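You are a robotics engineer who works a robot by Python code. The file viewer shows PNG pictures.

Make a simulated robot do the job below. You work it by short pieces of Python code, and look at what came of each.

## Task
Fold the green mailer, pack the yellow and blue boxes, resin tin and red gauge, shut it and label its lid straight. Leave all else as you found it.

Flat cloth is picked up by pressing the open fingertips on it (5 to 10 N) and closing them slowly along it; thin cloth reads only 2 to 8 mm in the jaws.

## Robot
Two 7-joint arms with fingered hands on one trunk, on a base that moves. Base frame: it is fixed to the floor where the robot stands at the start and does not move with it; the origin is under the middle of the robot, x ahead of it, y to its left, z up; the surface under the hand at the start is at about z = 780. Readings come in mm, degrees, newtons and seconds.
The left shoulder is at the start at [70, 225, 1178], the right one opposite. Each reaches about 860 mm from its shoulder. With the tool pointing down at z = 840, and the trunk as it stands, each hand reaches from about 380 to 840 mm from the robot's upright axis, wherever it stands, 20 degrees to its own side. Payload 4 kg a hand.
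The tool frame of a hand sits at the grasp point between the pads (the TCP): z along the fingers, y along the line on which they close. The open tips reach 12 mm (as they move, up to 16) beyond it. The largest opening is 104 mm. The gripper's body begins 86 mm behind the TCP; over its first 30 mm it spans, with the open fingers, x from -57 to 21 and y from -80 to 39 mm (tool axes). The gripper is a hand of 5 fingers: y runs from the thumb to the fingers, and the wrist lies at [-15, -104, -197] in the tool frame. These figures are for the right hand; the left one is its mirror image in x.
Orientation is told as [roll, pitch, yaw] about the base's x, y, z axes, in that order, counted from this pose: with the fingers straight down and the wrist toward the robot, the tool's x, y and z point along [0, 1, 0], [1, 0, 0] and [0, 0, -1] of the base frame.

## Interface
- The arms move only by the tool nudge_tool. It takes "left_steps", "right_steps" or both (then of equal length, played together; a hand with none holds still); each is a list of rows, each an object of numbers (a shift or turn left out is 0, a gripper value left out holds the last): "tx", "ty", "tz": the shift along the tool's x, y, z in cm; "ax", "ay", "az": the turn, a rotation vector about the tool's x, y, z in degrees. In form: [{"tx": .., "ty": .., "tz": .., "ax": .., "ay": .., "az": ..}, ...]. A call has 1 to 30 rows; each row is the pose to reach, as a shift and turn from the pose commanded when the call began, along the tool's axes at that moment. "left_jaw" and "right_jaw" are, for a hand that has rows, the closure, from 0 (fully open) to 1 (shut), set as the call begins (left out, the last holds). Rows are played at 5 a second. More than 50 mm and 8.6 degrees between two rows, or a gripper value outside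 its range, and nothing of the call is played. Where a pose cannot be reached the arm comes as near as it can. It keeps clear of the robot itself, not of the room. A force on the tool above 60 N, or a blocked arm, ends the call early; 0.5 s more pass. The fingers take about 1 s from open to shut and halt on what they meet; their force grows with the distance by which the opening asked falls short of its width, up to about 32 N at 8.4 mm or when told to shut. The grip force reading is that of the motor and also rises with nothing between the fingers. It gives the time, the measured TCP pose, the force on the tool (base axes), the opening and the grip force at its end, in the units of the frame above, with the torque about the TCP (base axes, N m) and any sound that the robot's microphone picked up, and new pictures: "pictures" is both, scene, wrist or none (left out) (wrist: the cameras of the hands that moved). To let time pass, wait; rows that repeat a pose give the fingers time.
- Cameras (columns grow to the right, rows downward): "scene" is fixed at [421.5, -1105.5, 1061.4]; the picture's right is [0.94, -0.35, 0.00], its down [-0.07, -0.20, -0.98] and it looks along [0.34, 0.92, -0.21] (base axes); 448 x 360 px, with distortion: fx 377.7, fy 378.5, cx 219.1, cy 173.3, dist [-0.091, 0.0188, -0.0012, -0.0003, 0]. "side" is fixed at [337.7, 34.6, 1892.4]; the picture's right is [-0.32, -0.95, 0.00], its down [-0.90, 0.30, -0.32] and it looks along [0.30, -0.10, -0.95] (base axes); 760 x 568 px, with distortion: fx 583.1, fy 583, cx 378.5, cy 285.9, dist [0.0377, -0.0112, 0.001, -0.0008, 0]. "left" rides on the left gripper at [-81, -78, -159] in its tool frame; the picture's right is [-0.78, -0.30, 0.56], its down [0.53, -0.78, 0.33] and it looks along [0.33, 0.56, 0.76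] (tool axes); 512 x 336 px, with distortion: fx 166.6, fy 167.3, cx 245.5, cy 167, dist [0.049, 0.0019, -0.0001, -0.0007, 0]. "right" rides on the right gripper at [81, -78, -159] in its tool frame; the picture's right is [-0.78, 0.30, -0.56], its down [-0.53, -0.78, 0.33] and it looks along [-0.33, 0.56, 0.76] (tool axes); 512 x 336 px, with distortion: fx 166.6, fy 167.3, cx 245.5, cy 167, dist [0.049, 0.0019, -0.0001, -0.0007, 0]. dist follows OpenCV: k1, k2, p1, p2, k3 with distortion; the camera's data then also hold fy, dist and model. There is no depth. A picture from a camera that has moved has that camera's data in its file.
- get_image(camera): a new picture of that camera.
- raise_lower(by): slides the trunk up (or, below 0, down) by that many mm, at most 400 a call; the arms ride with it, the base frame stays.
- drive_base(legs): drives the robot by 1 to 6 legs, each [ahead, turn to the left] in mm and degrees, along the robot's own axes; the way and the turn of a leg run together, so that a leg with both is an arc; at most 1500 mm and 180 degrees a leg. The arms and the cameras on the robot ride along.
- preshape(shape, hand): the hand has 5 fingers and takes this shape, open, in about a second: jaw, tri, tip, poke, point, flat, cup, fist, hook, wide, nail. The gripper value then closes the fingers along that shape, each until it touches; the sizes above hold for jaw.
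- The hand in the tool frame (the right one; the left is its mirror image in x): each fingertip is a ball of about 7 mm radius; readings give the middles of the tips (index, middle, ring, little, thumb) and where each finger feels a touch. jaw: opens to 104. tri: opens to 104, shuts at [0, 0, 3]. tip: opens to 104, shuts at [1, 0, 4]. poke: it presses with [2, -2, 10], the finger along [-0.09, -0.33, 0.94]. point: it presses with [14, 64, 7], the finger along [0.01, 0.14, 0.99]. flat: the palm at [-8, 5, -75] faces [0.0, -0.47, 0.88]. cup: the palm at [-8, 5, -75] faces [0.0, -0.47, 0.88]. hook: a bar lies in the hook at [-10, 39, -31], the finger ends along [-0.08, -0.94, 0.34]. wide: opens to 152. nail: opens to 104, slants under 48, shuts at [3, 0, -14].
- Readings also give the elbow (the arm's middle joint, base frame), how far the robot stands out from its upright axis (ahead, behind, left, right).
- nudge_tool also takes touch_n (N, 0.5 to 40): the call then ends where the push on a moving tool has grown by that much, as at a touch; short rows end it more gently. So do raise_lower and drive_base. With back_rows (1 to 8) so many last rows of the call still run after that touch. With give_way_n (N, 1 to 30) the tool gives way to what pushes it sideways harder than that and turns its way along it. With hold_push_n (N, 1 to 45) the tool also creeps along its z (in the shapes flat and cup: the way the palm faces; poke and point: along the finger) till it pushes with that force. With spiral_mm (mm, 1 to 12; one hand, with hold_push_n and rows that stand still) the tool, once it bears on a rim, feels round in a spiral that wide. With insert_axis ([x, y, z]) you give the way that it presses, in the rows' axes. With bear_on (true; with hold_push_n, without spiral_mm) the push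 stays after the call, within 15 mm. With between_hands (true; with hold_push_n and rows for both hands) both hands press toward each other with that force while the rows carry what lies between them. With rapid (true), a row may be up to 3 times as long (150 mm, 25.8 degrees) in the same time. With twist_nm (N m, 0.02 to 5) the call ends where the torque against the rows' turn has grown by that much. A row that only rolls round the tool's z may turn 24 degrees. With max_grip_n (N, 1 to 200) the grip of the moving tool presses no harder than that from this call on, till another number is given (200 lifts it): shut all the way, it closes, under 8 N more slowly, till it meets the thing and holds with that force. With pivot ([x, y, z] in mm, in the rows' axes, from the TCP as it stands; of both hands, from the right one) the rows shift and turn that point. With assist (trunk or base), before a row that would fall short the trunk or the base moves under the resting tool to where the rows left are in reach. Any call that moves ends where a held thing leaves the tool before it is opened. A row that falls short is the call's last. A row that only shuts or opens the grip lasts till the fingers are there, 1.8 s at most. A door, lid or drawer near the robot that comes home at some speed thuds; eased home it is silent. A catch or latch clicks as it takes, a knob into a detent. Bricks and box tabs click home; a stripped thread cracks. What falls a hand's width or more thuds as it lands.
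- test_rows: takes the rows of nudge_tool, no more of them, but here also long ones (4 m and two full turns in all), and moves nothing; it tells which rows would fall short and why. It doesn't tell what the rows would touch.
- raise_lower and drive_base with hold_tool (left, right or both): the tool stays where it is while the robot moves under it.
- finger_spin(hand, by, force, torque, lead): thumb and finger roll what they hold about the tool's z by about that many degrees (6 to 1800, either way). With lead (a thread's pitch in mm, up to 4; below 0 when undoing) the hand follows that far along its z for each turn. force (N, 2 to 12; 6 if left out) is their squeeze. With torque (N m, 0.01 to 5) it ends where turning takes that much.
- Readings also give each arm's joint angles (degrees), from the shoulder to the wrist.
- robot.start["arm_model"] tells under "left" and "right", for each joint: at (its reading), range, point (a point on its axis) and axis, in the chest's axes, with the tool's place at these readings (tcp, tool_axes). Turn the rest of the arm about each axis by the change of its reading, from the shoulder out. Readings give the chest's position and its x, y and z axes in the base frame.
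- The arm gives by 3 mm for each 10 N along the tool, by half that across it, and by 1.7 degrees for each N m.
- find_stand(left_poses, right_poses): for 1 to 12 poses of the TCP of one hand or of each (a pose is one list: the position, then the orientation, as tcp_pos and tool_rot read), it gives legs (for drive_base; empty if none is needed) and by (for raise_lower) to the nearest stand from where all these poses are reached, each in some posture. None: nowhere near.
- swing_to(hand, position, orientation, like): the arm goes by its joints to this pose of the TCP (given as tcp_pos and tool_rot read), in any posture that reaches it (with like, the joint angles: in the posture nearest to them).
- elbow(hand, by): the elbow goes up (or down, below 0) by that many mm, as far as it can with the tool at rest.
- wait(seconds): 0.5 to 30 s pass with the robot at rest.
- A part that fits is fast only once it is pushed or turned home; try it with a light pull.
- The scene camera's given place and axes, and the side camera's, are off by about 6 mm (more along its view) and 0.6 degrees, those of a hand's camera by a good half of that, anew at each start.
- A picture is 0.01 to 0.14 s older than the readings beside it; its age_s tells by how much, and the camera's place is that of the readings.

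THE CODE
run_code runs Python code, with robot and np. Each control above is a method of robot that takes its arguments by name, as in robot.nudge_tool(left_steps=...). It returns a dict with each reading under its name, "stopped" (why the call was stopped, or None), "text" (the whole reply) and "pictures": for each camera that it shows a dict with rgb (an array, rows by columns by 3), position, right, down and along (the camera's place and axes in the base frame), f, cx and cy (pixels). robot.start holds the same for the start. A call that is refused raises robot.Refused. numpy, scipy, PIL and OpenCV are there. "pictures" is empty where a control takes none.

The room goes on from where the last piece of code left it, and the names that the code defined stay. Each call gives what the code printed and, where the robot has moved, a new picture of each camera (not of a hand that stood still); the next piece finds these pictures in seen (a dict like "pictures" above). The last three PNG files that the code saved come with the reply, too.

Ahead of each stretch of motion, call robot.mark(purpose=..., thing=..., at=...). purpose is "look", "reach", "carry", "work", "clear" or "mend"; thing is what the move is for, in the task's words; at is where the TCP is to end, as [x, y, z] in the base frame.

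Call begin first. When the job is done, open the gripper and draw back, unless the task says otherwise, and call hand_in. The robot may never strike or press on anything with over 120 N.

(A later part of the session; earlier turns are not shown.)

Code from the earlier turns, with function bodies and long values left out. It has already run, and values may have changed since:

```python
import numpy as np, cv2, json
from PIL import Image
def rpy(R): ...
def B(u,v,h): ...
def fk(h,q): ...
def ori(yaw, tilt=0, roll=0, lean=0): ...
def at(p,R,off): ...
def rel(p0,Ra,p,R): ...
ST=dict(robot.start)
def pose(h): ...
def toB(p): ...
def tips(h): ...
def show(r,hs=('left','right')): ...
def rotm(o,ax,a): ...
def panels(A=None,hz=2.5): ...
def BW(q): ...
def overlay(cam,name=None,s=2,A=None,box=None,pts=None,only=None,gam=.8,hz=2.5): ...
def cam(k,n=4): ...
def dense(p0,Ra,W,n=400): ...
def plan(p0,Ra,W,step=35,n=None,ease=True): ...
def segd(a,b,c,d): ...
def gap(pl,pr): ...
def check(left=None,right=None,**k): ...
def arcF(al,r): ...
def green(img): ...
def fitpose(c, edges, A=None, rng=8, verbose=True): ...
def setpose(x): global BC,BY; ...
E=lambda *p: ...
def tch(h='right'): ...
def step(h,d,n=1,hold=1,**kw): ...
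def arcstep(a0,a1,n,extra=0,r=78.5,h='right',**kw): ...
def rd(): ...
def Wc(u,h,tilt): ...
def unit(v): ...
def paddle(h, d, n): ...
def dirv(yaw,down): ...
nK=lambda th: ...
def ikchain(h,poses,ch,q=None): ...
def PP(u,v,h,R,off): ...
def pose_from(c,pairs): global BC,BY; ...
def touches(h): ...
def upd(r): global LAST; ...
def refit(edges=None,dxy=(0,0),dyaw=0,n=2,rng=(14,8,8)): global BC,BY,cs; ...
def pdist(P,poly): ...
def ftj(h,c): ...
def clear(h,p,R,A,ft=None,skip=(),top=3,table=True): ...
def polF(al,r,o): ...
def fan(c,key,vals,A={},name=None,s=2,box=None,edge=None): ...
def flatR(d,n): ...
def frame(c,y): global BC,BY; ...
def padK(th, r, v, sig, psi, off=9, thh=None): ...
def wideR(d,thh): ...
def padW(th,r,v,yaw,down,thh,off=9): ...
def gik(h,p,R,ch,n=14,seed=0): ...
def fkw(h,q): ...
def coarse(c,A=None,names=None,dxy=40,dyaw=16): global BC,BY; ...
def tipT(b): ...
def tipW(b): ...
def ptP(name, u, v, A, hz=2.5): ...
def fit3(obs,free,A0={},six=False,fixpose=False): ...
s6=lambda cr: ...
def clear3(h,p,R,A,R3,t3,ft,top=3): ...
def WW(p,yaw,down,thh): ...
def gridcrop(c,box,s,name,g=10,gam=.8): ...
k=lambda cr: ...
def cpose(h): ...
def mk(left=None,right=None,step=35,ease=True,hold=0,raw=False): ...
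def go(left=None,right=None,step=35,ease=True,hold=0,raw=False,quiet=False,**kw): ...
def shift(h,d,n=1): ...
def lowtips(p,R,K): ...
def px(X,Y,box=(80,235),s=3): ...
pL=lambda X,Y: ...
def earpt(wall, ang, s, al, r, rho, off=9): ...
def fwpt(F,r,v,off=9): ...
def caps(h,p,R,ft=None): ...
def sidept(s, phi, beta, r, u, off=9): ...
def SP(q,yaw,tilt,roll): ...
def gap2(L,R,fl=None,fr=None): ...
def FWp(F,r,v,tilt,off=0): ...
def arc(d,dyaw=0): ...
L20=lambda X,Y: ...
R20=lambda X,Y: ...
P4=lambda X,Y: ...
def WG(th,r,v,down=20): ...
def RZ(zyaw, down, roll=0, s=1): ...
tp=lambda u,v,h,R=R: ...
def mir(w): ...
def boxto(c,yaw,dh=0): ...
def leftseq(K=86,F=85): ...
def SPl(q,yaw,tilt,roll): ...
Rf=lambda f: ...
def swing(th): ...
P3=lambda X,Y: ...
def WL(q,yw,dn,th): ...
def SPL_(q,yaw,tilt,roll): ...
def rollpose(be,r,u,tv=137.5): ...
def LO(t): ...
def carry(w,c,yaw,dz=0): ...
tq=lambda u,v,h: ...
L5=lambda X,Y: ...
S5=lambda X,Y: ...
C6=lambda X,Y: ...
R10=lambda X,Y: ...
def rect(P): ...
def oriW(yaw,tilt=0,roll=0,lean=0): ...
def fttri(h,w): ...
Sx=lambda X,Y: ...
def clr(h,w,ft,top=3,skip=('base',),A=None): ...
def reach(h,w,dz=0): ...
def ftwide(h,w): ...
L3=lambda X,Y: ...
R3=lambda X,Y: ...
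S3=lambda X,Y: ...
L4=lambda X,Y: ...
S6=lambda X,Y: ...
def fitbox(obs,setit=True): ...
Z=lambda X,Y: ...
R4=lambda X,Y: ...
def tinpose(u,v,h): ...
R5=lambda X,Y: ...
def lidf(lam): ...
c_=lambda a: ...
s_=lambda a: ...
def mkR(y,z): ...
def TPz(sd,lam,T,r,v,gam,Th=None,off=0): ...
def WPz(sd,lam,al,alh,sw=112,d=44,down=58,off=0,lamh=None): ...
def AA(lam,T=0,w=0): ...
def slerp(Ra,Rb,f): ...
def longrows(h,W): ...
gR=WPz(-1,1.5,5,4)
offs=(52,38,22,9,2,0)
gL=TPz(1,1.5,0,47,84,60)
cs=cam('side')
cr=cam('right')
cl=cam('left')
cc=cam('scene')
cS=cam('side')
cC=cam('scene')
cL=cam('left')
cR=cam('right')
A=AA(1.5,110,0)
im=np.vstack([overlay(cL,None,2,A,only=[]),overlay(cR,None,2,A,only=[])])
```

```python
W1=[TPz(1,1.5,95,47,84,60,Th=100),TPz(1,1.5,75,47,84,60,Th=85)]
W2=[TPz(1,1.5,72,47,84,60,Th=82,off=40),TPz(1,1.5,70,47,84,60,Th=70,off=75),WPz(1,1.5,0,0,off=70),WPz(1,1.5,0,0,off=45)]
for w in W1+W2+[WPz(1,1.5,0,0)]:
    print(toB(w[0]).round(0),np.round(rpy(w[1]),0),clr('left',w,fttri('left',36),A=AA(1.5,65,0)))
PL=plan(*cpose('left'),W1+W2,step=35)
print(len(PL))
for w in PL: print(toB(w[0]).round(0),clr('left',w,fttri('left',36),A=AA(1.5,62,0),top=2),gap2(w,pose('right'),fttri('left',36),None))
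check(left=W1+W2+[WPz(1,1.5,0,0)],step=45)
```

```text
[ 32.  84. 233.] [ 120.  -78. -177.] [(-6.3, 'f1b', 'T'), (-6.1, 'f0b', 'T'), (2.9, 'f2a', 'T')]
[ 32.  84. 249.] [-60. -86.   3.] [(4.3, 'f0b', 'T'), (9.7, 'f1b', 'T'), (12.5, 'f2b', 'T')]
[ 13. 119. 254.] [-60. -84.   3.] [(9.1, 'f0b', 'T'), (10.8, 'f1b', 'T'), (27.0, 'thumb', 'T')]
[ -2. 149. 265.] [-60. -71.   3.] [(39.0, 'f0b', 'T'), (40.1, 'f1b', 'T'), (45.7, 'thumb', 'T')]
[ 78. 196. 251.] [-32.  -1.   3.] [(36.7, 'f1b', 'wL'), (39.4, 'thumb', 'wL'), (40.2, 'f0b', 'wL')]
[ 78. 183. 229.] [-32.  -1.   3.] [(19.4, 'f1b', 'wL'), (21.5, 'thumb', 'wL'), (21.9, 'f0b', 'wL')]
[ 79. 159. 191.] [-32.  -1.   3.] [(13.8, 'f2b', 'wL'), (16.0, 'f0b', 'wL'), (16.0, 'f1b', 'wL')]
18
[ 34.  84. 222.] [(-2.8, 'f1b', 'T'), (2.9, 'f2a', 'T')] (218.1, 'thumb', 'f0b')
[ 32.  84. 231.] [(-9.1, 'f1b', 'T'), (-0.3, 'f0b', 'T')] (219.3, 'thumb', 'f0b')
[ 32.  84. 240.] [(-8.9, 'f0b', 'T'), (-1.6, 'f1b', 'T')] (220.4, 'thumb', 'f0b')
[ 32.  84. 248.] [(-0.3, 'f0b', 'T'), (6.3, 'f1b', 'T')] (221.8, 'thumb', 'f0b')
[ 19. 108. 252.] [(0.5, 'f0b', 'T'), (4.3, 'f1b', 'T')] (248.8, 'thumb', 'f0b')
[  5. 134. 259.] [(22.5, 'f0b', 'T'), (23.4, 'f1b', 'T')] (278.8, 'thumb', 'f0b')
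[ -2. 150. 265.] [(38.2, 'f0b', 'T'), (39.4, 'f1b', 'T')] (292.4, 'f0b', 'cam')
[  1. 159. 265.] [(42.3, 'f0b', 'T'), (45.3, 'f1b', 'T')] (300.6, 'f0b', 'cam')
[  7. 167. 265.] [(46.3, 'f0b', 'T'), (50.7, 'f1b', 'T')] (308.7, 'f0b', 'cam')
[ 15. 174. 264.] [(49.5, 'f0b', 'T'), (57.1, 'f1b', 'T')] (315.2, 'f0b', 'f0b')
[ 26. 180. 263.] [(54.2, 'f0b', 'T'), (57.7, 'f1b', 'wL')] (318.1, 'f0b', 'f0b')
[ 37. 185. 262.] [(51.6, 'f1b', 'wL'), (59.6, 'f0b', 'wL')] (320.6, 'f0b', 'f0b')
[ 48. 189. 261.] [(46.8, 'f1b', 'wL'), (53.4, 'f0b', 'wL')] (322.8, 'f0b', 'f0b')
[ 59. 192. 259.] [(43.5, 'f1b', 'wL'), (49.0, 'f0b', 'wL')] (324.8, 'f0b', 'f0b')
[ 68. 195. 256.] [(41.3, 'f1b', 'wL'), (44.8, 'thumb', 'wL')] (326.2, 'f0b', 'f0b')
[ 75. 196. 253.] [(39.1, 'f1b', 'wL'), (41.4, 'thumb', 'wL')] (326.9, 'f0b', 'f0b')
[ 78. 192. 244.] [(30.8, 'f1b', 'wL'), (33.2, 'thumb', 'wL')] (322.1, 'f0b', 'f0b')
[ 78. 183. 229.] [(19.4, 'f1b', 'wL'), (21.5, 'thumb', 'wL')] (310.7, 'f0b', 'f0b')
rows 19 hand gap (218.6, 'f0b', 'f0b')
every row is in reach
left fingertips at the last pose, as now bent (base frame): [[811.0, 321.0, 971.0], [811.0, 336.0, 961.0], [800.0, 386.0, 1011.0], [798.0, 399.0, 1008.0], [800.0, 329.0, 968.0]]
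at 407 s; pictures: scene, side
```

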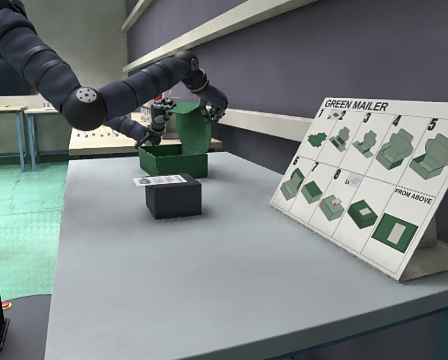

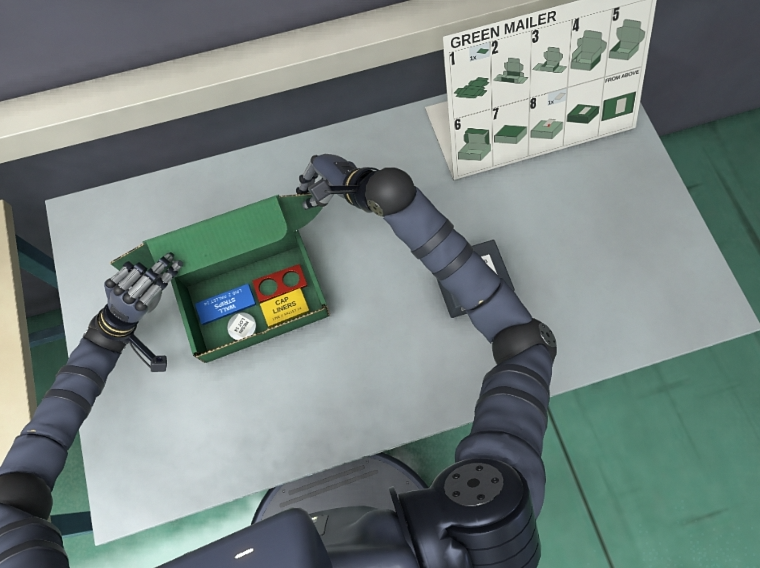

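```python
robot.mark(purpose='reach',thing='green mailer (left lid wing)',at=WPz(1,1.5,0,0)[0].round().tolist())
r=go(left=[TPz(1,1.5,92,47,84,60,Th=100),TPz(1,1.5,70,47,84,60,Th=80)]+[TPz(1,1.5,66,47,84,60,Th=75,off=40),TPz(1,1.5,66,47,84,60,Th=66,off=72),WPz(1,1.5,0,0,off=70),WPz(1,1.5,0,0,off=45)],step=35,left_jaw=0.65)
cS=cam('side');cC=cam('scene');cL=cam('left');cR=cam('right')
A=AA(1.5,60,0)
overlay(cS,'a.png',3,A,box=(80,120,380,370),only=['L','T','wL','wR','F','K','aL','aR'])
overlay(cC,'b.png',4,A,box=(120,60,280,200),only=['L','T','wL','wR','F','K','sR'])
im=np.vstack([overlay(cL,None,2,A,only=['L','T','wL']),overlay(cR,None,2,A,only=['L','T','wR'])]);Image.fromarray(im).save('c.png')
```

```text
left off aim [-1.7  0.1 -2.1] 
t 411.2 stopped: None
  > right_touch: [[9.2, 0.7, 4.4], [-8.6, -0.4, 3.7], -, -, [-0.7, -3.4, 1.3]]
  > left joints allow a turn about the tool's z of: [140.0, -160.0]
  > stops so far: 1, the hardest at 62 N
  left tcpB [ 76.8 183.  227.2] rot [-32.3, -1.2, 2.8] F [-0.1, -0.6, -0.2] w 37.1 g 0.0 q [42, 44, -33, 101, 57, -64, 48] elb [443, 617, 1057]
     indexB [102.8 174.3 228.1] thumbB [ 50.2 181.3 223.6]
at 411 s; pictures: scene, left, side, a.png, b.png, c.png
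```

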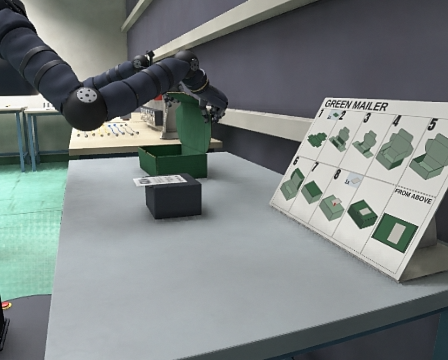

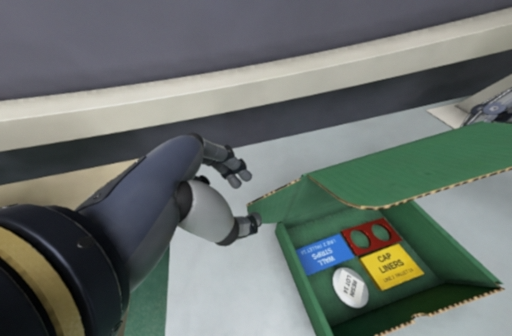

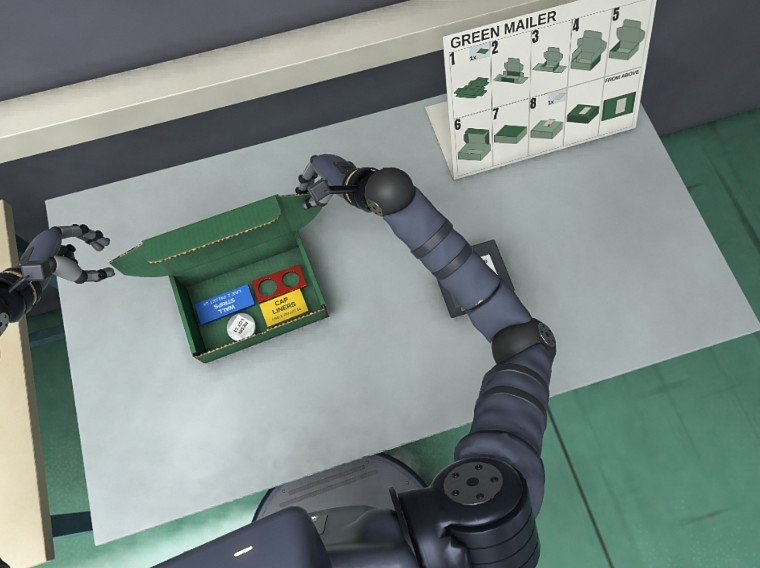

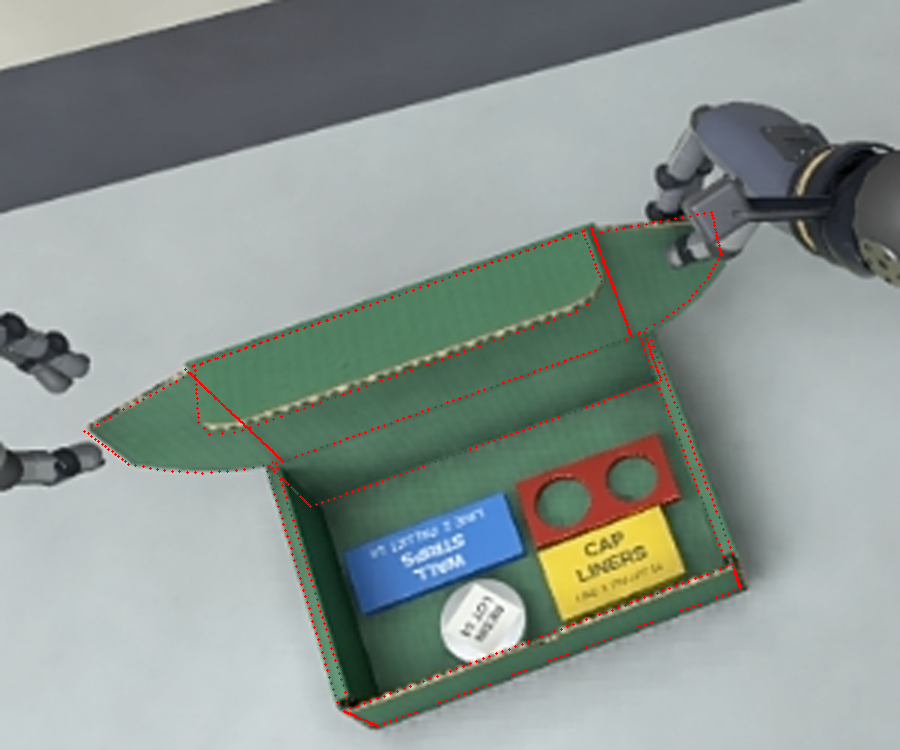

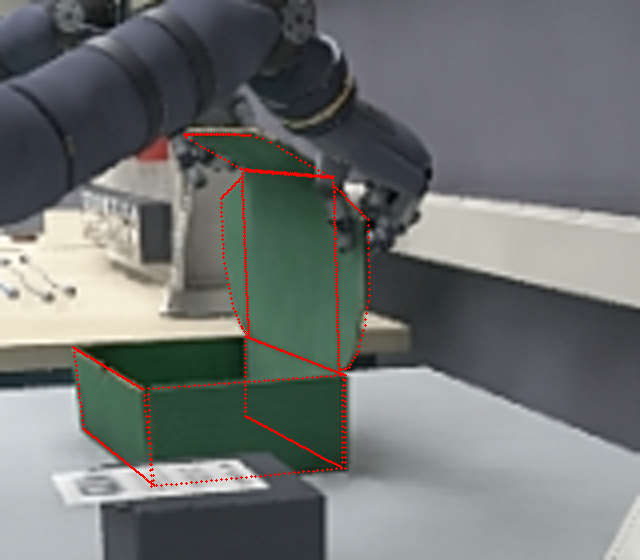

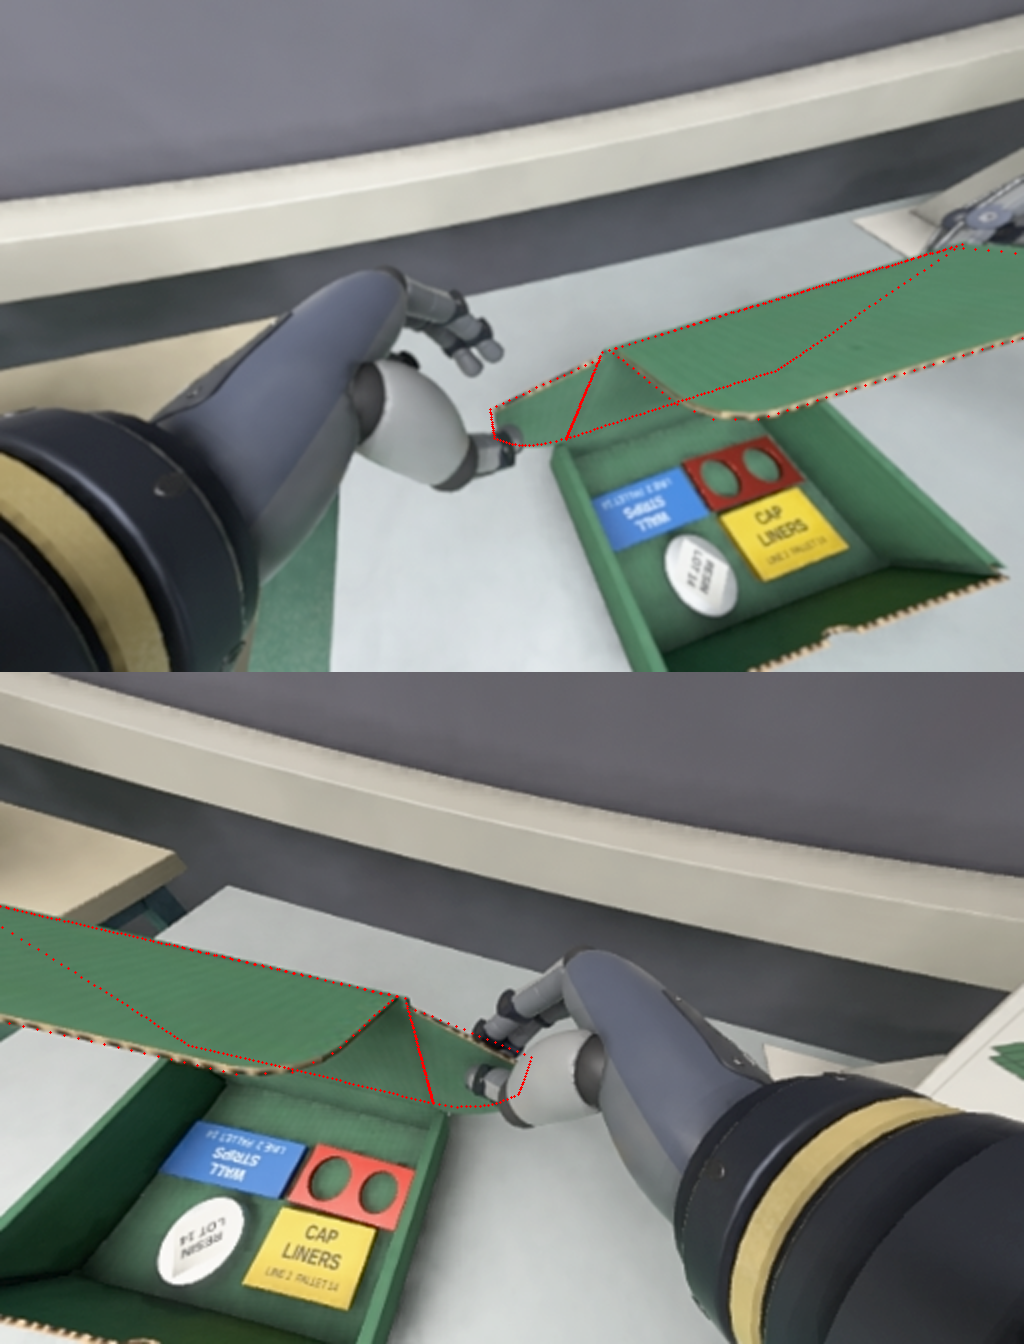

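```python
g=WPz(1,1.5,0,2)
r=go(left=[g],step=25,quiet=True)
r=go(left=[g]*5,raw=True,left_jaw=1,max_grip_n=14)
print(touches('left'))
for seq in [[(1.5,0,2,1.5),(1.5,30,32,1.5),(1.5,60,48,1.5),(1.5,101,60,1.5),(22,101,60,20),(45,98,60,40),(53,97,60,44)]]:
    for (l,a,ah,lh) in seq:
        L=WPz(1,l,a,ah,lamh=lh);R=WPz(-1,l,a,ah,lamh=lh)
        print((l,a,ah,lh),toB(L[0]).round(0),gap2(L,R,fttri('left',2),fttri('right',2)),clr('left',L,fttri('left',2),A=AA(l,58,a),skip=('base','wL'),top=3))
```

```text
left off aim [-1.6  1.6  0.5] 
t 413.8 stopped: None
  > left_touch: [-, [8.8, -1.5, 4.4], -, -, [0.9, -5.3, 3.5]]
  > right_touch: [[9.2, 0.0, 3.5], [-8.4, -0.4, 3.8], -, -, [0.0, -3.2, 2.0]]
  > left joints allow a turn about the tool's z of: [150.0, -150.0]
  > stops so far: 1, the hardest at 62 N
  left tcpB [ 78.  160.6 191.7] rot [-31.9, -1.7, 5.3] F [0.0, 0.1, -0.1] w 0.0 g 2.4 q [39, 40, -35, 101, 49, -61, 52] elb [440, 602, 1034]
     indexB [ 82.8 151.5 194. ] thumbB [ 66.1 159.  189.1]
[(1, [76.5, 165.7, 183.3]), (4, [72.8, 159.4, 188.1])]
(1.5, 0, 2, 1.5) [ 79. 159. 191.] (283.1, 'f0b', 'f0b') [(26.3, 'f0b', 'L'), (33.2, 'thumb', 'L'), (40.9, 'f1b', 'L')]
(1.5, 30, 32, 1.5) [ 57. 153. 191.] (196.5, 'cam', 'cam') [(26.3, 'f0b', 'L'), (33.2, 'thumb', 'L'), (38.6, 'thumb0', 'T')]
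(1.5, 60, 48, 1.5) [ 41. 137. 190.] (122.3, 'cam', 'cam') [(24.0, 'f0b', 'L'), (27.8, 'thumb0', 'T'), (35.5, 'thumb', 'L')]
(1.5, 101, 60, 1.5) [ 36. 107. 190.] (35.0, 'cam', 'cam') [(15.0, 'thumb0', 'T'), (18.8, 'palm2', 'T'), (21.1, 'f0b', 'L')]
(22, 101, 60, 20) [  0. 107. 167.] (35.0, 'cam', 'cam') [(12.2, 'thumb0', 'T'), (16.9, 'palm2', 'T'), (20.8, 'f0b', 'L')]
(45, 98, 60, 40) [-28. 109. 128.] (39.5, 'cam', 'cam') [(9.0, 'thumb0', 'T'), (16.5, 'palm2', 'T'), (21.1, 'f0b', 'L')]
(53, 97, 60, 44) [-33. 110. 112.] (41.0, 'cam', 'cam') [(3.8, 'thumb0', 'T'), (11.4, 'f3b', 'F'), (11.5, 'f3b', 'sL')]
at 414 s; pictures: scene, left, side
```

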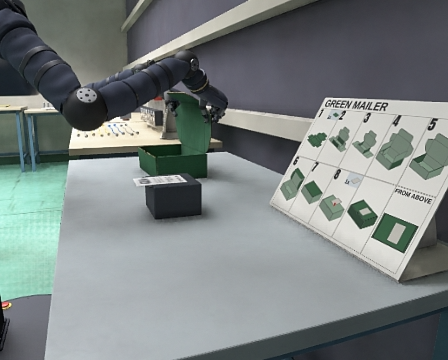

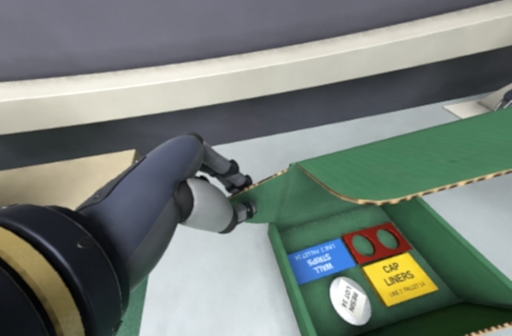

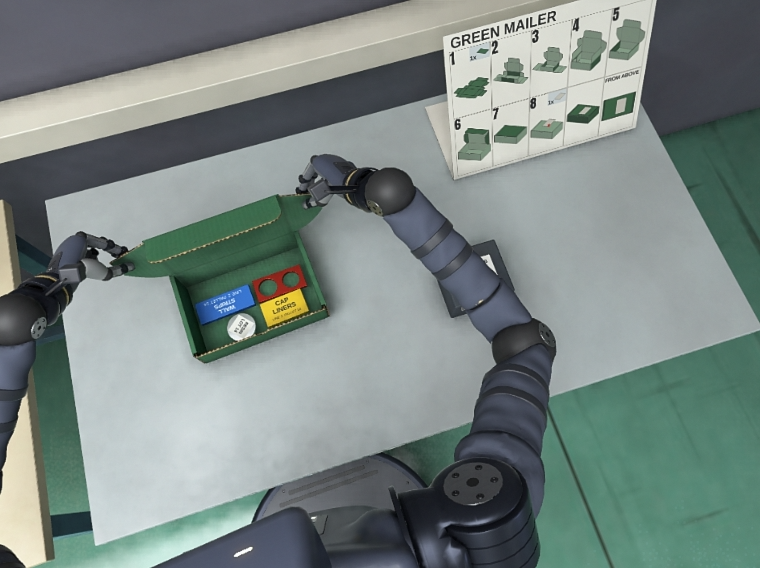

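```python
robot.mark(purpose='work',thing='green mailer (lid wings)',at=WPz(1,1.5,101,60)[0].round().tolist())
seq=[(0,3),(3,8),(9,14),(16,21),(24,28),(32,34),(41,39),(50,44),(59,48),(68,51),(77,54),(86,57),(94,59),(100,60),(101,60)]
WL=[WPz(1,1.5,a,ah) for a,ah in seq];WR=[WPz(-1,1.5,max(a,5),max(ah,4)) for a,ah in seq]
WL=[WL[0]]+WL;WR=[WR[0]]+WR
r=go(left=WL,right=WR,raw=True,max_grip_n=16)
print(touches('left'),touches('right'))
cS=cam('side');cC=cam('scene');cL=cam('left');cR=cam('right')
A=AA(1.5,58,100)
overlay(cS,'a.png',3,A,box=(80,120,380,370),only=['L','T','wL','wR','F','K','aL','aR'])
overlay(cC,'b.png',4,A,box=(120,60,280,200),only=['L','T','wL','wR','F','K','sR'])
im=np.vstack([overlay(cL,None,2,A,only=['L','T','wL','aL','aR']),overlay(cR,None,2,A,only=['L','T','wR','aL','aR'])]);Image.fromarray(im).save('c.png')
```

```text
left off aim [-1.4  4.6  2.6] CMD kept
right off aim [-1.5 -7.3  0.1] CMD kept
t 417.3 stopped: None
  > left_touch: [[-6.9, 6.0, 6.9], [7.1, -0.9, 9.0], -, -, [0.6, -13.4, -20.7]]
  > right_touch: [[11.0, 5.7, 6.5], [-2.3, -0.2, 11.1], -, -, [0.2, -3.7, 1.3]]
  > left joints allow a turn about the tool's z of: [360.0, -20.0]
  > right joints allow a turn about the tool's z of: [30.0, -120.0]
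  > stops so far: 1, the hardest at 62 N
  left tcpB [ 35.1 111.3 192.7] rot [-33.4, -1.0, 64.2] F [-0.4, 13.2, 2.7] w 0.0 g 15.9 q [36, 14, -45, 111, -12, -109, 110] elb [460, 466, 976]
     indexB [ 44.9 115.7 190.2] thumbB [ 33.7 102.2 192.7]
  right tcpB [  34.4 -113.8  190.2] rot [33.1, -1.7, -58.5] F [-1.0, -13.9, 2.6] w 0.3 g 15.8 q [32, 13, -38, 111, -13, -102, 100] elb [449, -115, 962]
     indexB [  47.6 -116.3  191.9] thumbB [  34.5 -104.   189.5]
[(0, [46.4, 111.9, 190.8]), (1, [33.9, 111.1, 181.3]), (4, [18.1, 105.0, 209.4])] [(0, [48.3, -112.7, 190.9]), (1, [38.1, -111.9, 179.6]), (4, [33.4, -110.2, 189.1])]
at 417 s; pictures: scene, right, left, side, a.png, b.png, c.png
```

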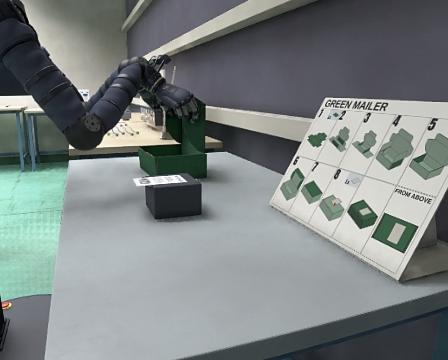

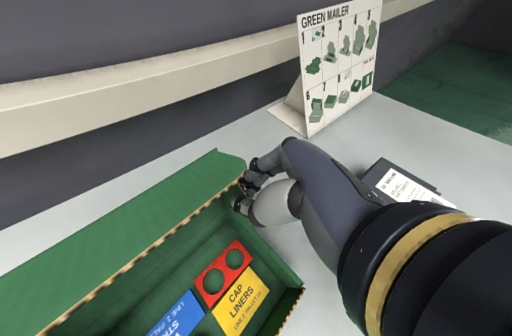

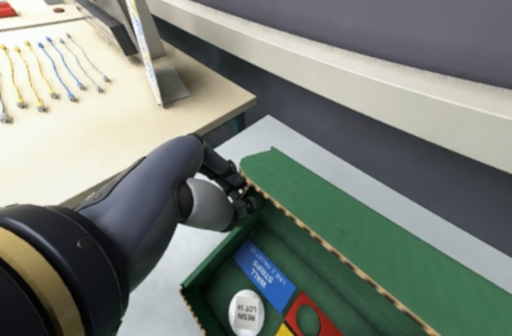

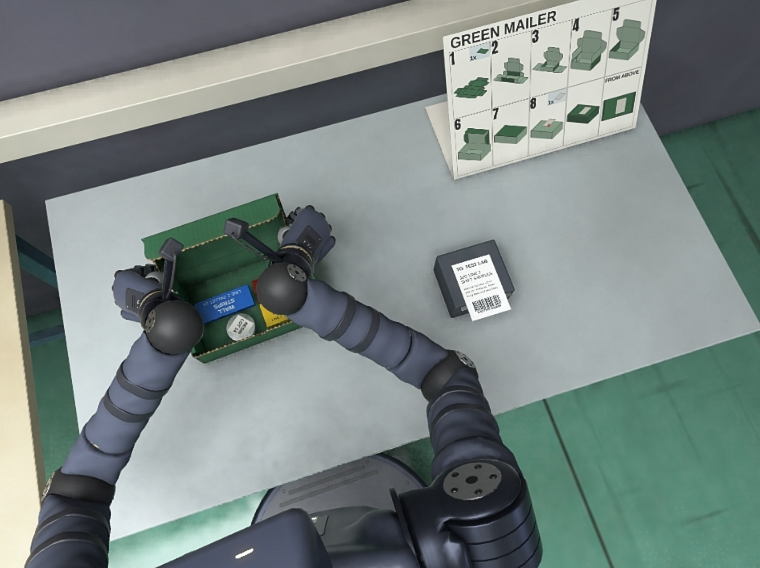

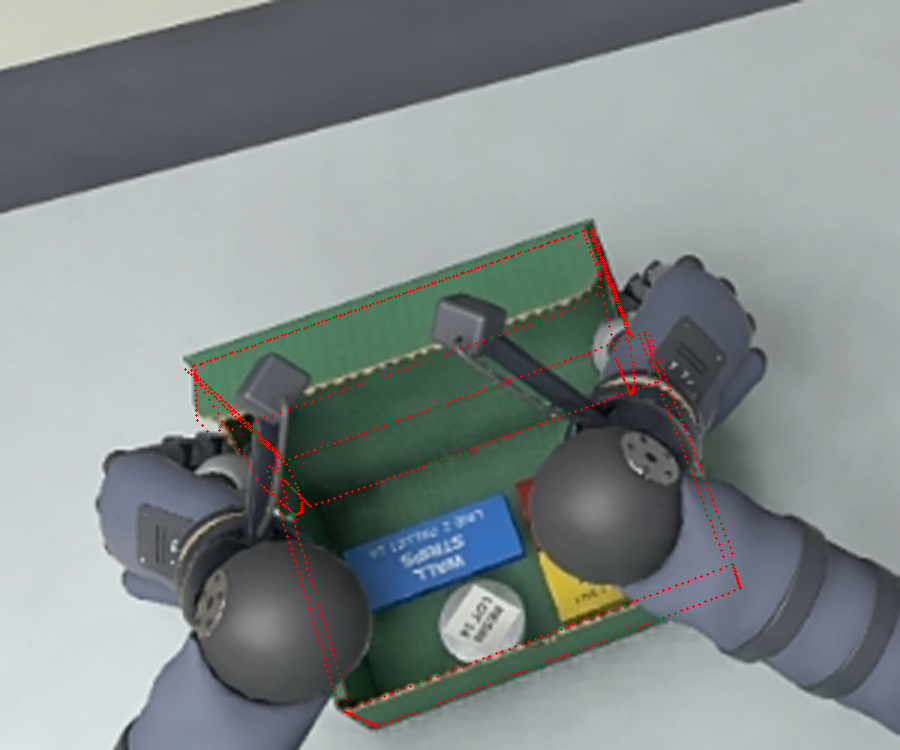

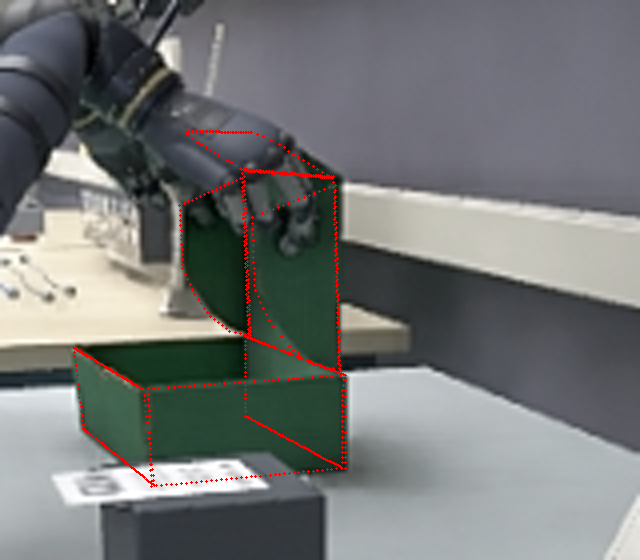

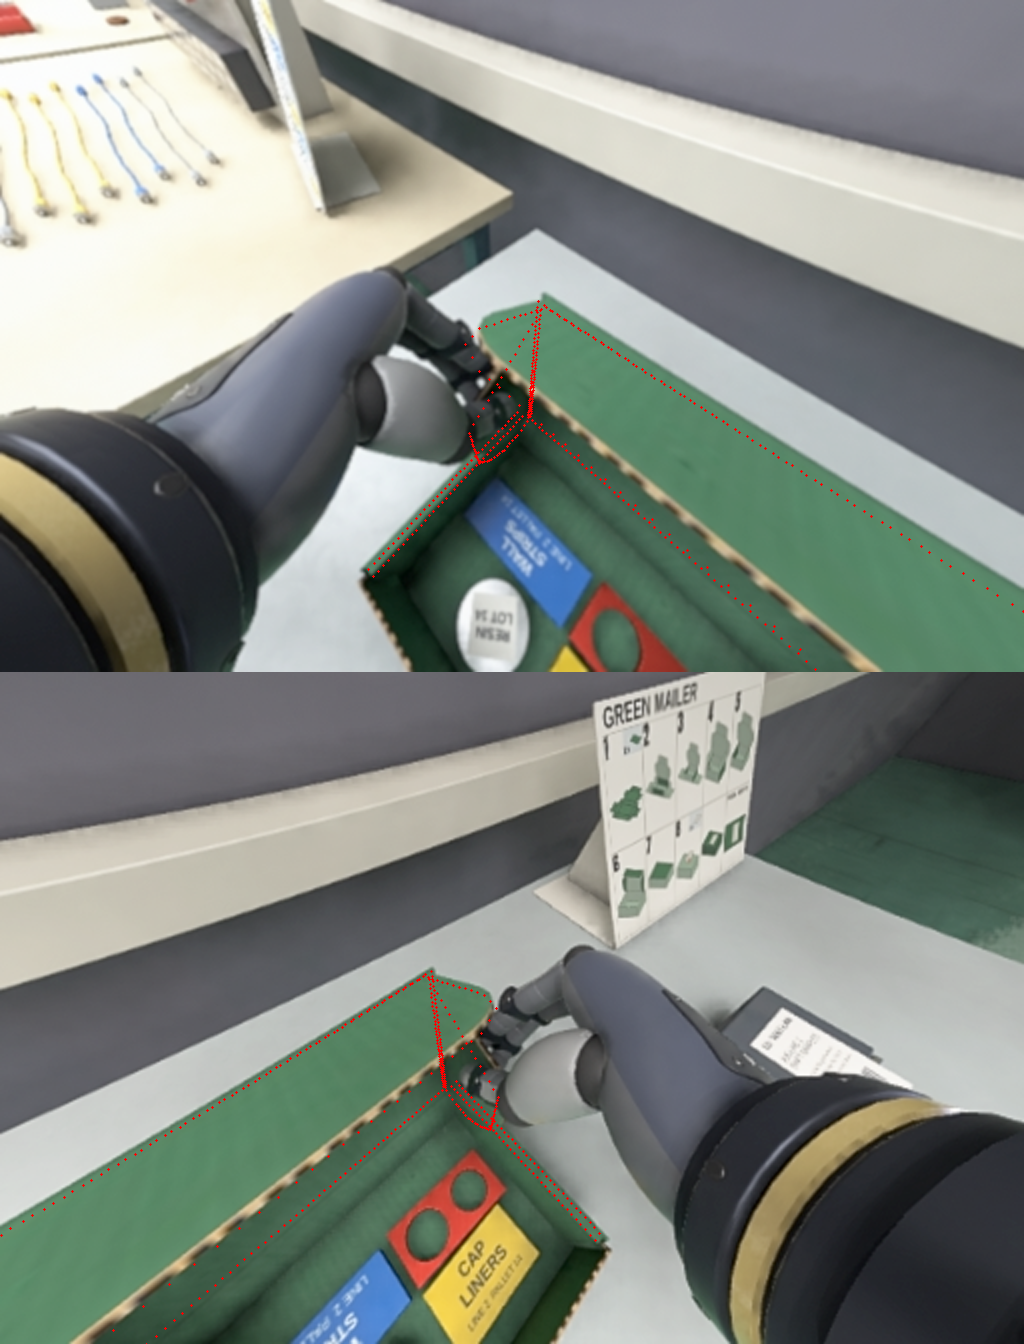

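```python
def wp(sd,l,a,lh,ah=60,dz=0):
    w=WPz(sd,l,a,ah,lamh=lh);return (w[0]+[0,0,dz],w[1])
seq=[(3,102,3),(7,103,7),(12,104,12),(18,104,17),(24,104,23),(29,104,27),(32,104,30)]
seq2=[(35,104,32),(40,103,36),(45,102,40),(49,101,42),(51,100,43)]
WL=[wp(1,*s) for s in seq+seq2];WR=[wp(-1,*s) for s in seq+seq2]
check(left=WL,right=WR,raw=True)
print(robot.start['arm_model']['left'].keys() if isinstance(robot.start['arm_model']['left'],dict) else '')
print([j['range'] for j in robot.start['arm_model']['left']['joints']] if 'joints' in robot.start['arm_model']['left'] else robot.start['arm_model']['left'])
```

```text
rows 12 hand gap (30.5, 'cam', 'cam')
every row is in reach
left fingertips at the last pose, as now bent (base frame): [[710.0, 277.0, 903.0], [702.0, 278.0, 887.0], [633.0, 294.0, 893.0], [627.0, 299.0, 884.0], [700.0, 263.0, 895.0]]
right fingertips at the last pose, as now bent (base frame): [[721.0, 57.0, 905.0], [716.0, 55.0, 889.0], [647.0, 31.0, 893.0], [640.0, 26.0, 883.0], [711.0, 69.0, 895.0]]
dict_keys(['at', 'range', 'point', 'axis', 'slides', 'tcp', 'tool_axes'])
{'at': [27.27, 7.92, -16.01, 126.81, 5.32, -115.15, 19.44], 'range': [[-66.0, 170.0], [-23.0, 147.0], [-147.0, 147.0], [2.0, 144.0], [-164.0, 164.0], [-115.0, 115.0], [-172.0, 172.0]], 'point': [[69.8, 155.1, 0.1], [69.8, 225.1, 0.1], [114.8, 238.7, -87.1], [237.1, 265.1, -282.3], [297.0, 234.1, -206.9], [386.8, 170.6, -27.0], [419.9, 170.6, -71.0]], 'axis': [[0.0, -1.0, 0.0001], [0.8888, 0.0, 0.4584], [-0.454, -0.1378, 0.8803], [-0.1844, -0.9521, -0.2441], [-0.4259, 0.3012, -0.8532], [-0.2658, -0.943, -0.2003], [-0.6019, 0.0, 0.7986]], 'slides': [False, False, False, False, False, False, False], 'tcp': [491.3, 155.6, -224.3], 'tool_axes': [[0.0, 1.0, 0.0], [1.0, 0.0, 0.0001], [0.0001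, 0.0, -1.0]]}
at 417 s; pictures: scene, side
```

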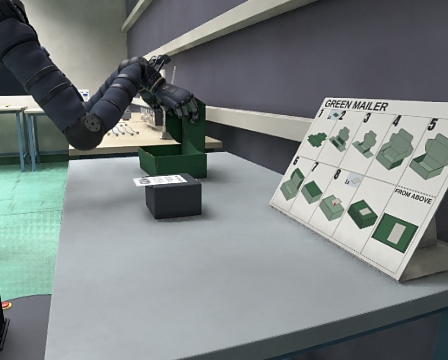

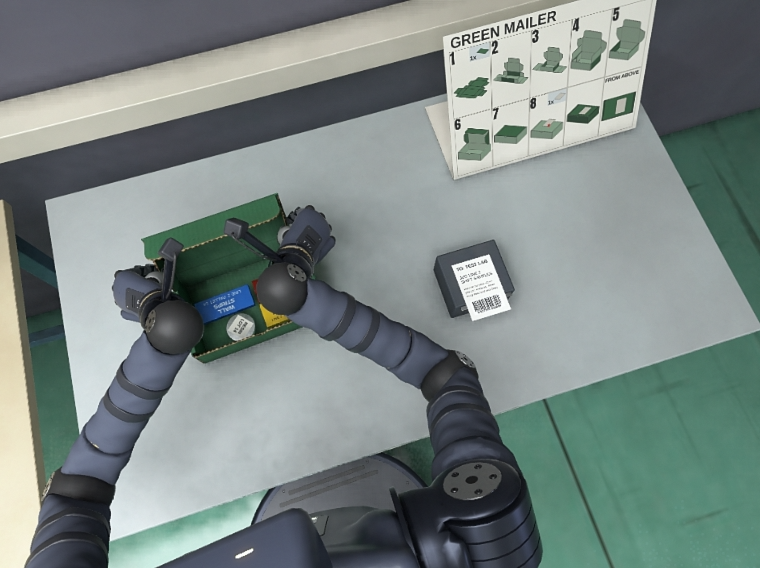

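```python
robot.mark(purpose='work',thing='green mailer (lid, wings inside the side walls)',at=wp(1,51,100,43)[0].round().tolist())
r=go(left=[wp(1,*s) for s in seq],right=[wp(-1,*s) for s in seq],raw=True,max_grip_n=14)
print(touches('left'),touches('right'))
cS=cam('side');cC=cam('scene');cL=cam('left');cR=cam('right')
A=AA(30,58,97)
overlay(cS,'a.png',3,A,box=(80,140,380,390),only=['L','T','F','K','aL','aR'])
overlay(cC,'b.png',5,A,box=(120,70,250,190),only=['L','T','wR','F','K','sR'])
im=np.vstack([overlay(cL,None,2,A,only=[],gam=.6),overlay(cR,None,2,A,only=[],gam=.6)]);Image.fromarray(im).save('c.png')
```

```text
left off aim [-0.2  6.   3.3] CMD kept
right off aim [-0.4 -7.3  1.8] CMD kept
t 419.1 stopped: None
  > left_touch: [[-12.1, 7.6, 7.2], [4.2, -2.2, 9.5], -, -, [-2.4, -4.3, -0.4]]
  > right_touch: [[10.6, 9.1, 7.1], [-7.1, 0.3, 9.8], -, -, [0.0, -2.8, 0.2]]
  > left joints allow a turn about the tool's z of: [190.0, -80.0]
  > right joints allow a turn about the tool's z of: [70.0, -200.0]
  > stops so far: 1, the hardest at 62 N
  left tcpB [-13.1 110.4 154.9] rot [-58.6, -14.2, 68.5] F [-0.4, 16.0, 1.8] w 0.0 g 14.5 q [21, 22, -61, 115, -46, -94, 136] elb [383, 506, 943]
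     indexB [  0.3 113.7 161.8] thumbB [-13.4  99.9 156.6]
  right tcpB [ -14.  -111.6  153.4] rot [58.8, -14.9, -62.4] F [-0.6, -14.3, 3.8] w 0.3 g 14.1 q [13, 23, -50, 117, -47, -80, 129] elb [344, -169, 928]
     indexB [  -0.5 -116.7  160.8] thumbB [ -13.  -103.4  152.9]
[(0, [0.6, 110.4, 163.1]), (1, [-7.7, 107.9, 146.1]), (4, [-14.2, 105.7, 156.0])] [(0, [-0.4, -113.5, 160.9]), (1, [-8.4, -112.5, 142.7]), (4, [-14.9, -109.1, 152.6])]
at 419 s; pictures: scene, right, left, side, a.png, b.png, c.png
```

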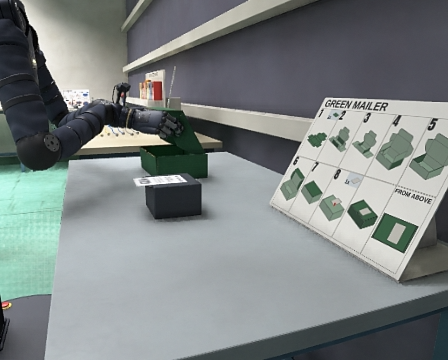

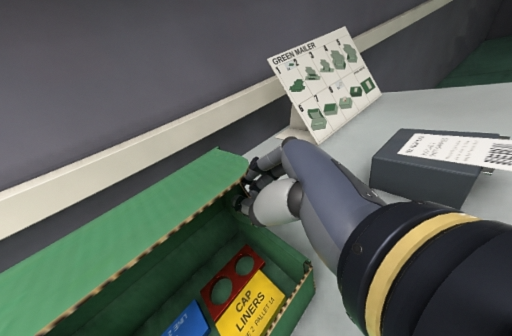

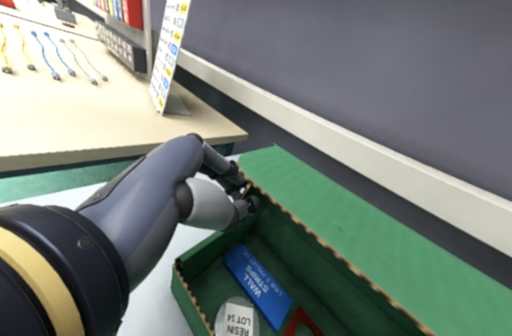

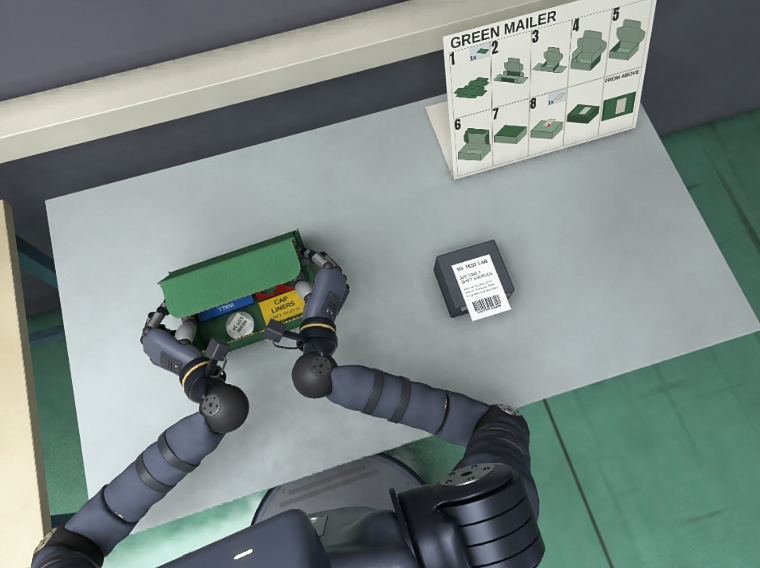

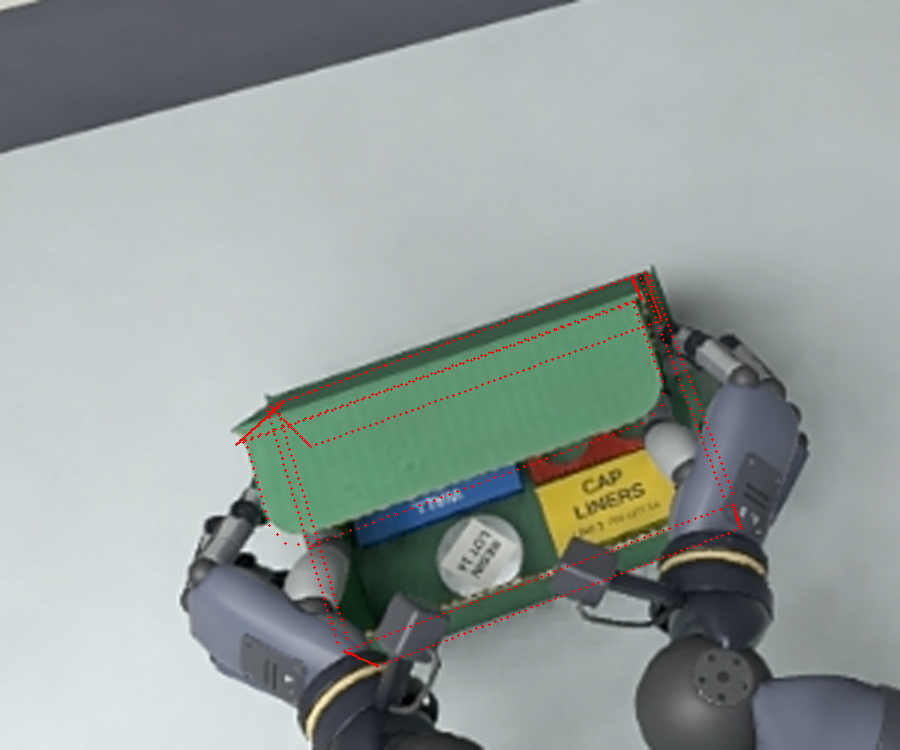

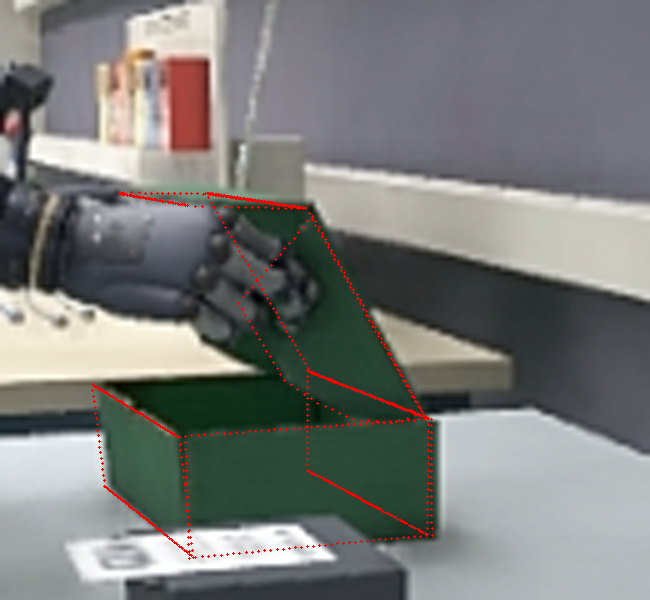

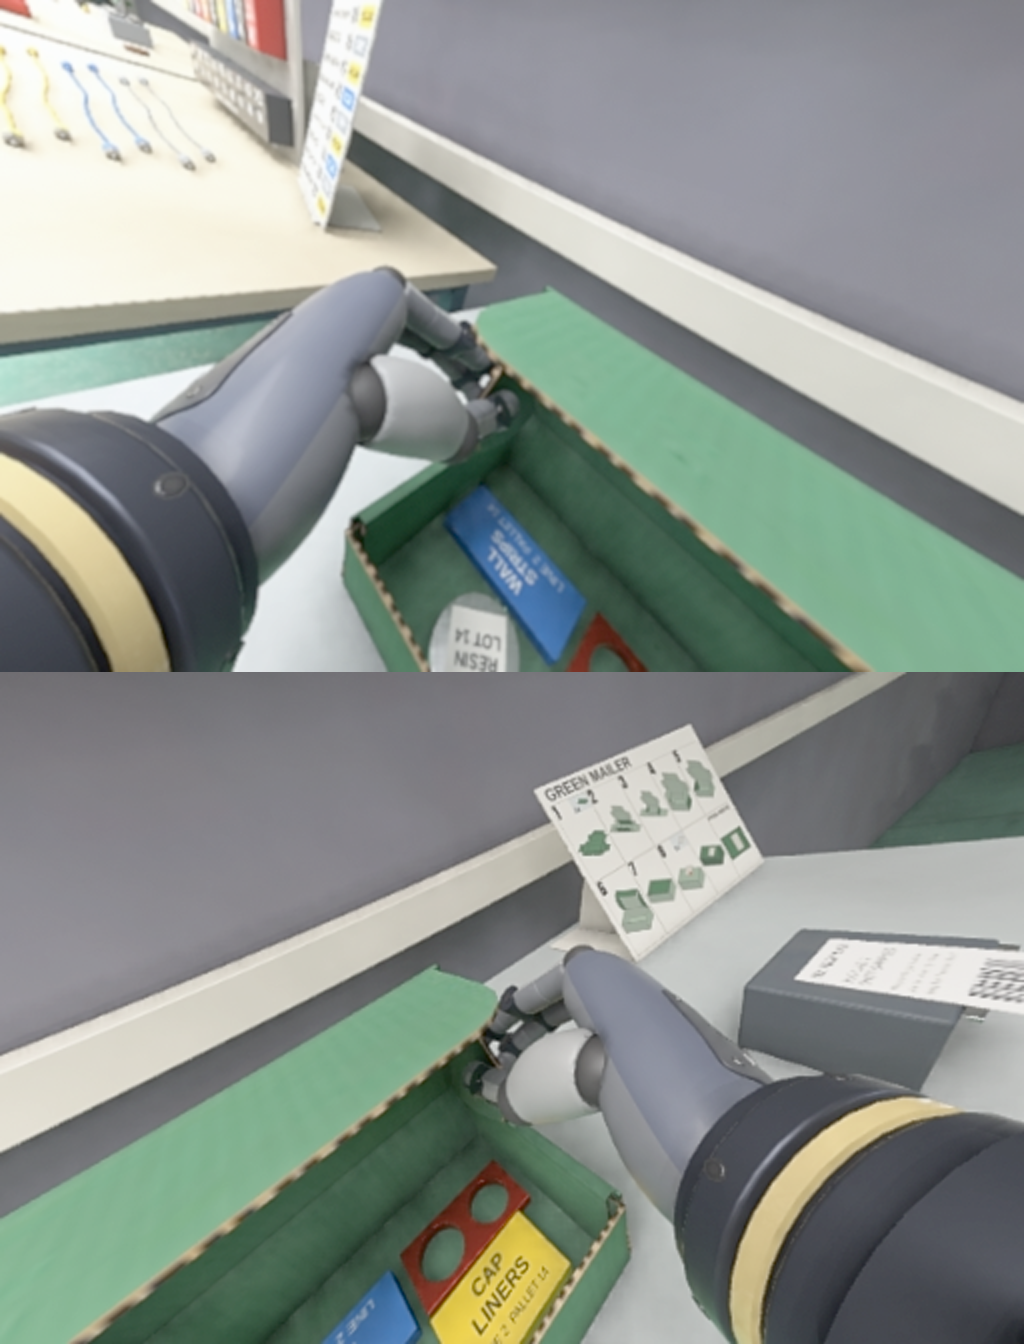

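```python
r=go(left=[wp(1,*s) for s in seq2],right=[wp(-1,*s) for s in seq2],raw=True,hold=1)
print(touches('left'),touches('right'))
cS=cam('side');cC=cam('scene');cL=cam('left');cR=cam('right')
A=AA(49,58,95)
overlay(cS,'a.png',3,A,box=(80,160,380,410),only=['L','T','F','K','aL','aR'])
overlay(cC,'b.png',5,A,box=(110,70,240,190),only=['L','T','wR','F','K','sR'])
im=np.vstack([overlay(cL,None,2,A,only=[],gam=.6),overlay(cR,None,2,A,only=[],gam=.6)]);Image.fromarray(im).save('c.png')
```

```text
left off aim [-0.6  4.5  3.7] CMD kept
right off aim [ 0.4 -6.8  3.7] CMD kept
t 420.5 stopped: None
  > left_touch: [[-11.5, 6.8, 7.8], [6.6, -3.1, 7.9], -, -, [-0.8, -5.4, 0.8]]
  > right_touch: [[12.1, 8.9, 7.2], [-5.5, -0.2, 9.6], -, -, [0.0, -2.3, 0.9]]
  > left joints allow a turn about the tool's z of: [340.0, -100.0]
  > right joints allow a turn about the tool's z of: [120.0, -340.0]
  > stops so far: 1, the hardest at 62 N
  left tcpB [-32.3 111.9 119.7] rot [-71.5, -19.5, 71.6] F [0.4, 11.5, 1.4] w 0.0 g 13.9 q [16, 24, -67, 106, -64, -90, 154] elb [354, 514, 931]
     indexB [-20.9 115.1 129.5] thumbB [-33.6 102.3 119.6]
  right tcpB [ -31.9 -114.1  119.7] rot [71.9, -19.8, -66.2] F [-1.7, -13.8, 4.3] w 0.3 g 13.7 q [7, 24, -54, 107, -69, -73, 152] elb [309, -175, 926]
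     indexB [ -20.2 -119.4  130.8] thumbB [ -30.2 -106.3  118.5]
[(0, [-20.7, 111.2, 129.9]), (1, [-27.3, 110.0, 110.4]), (4, [-33.3, 106.7, 118.4])] [(0, [-20.2, -115.3, 131.4]), (1, [-24.1, -113.9, 111.9]), (4, [-31.9, -111.9, 118.7])]
at 421 s; pictures: scene, right, left, side, a.png, b.png, c.png
```

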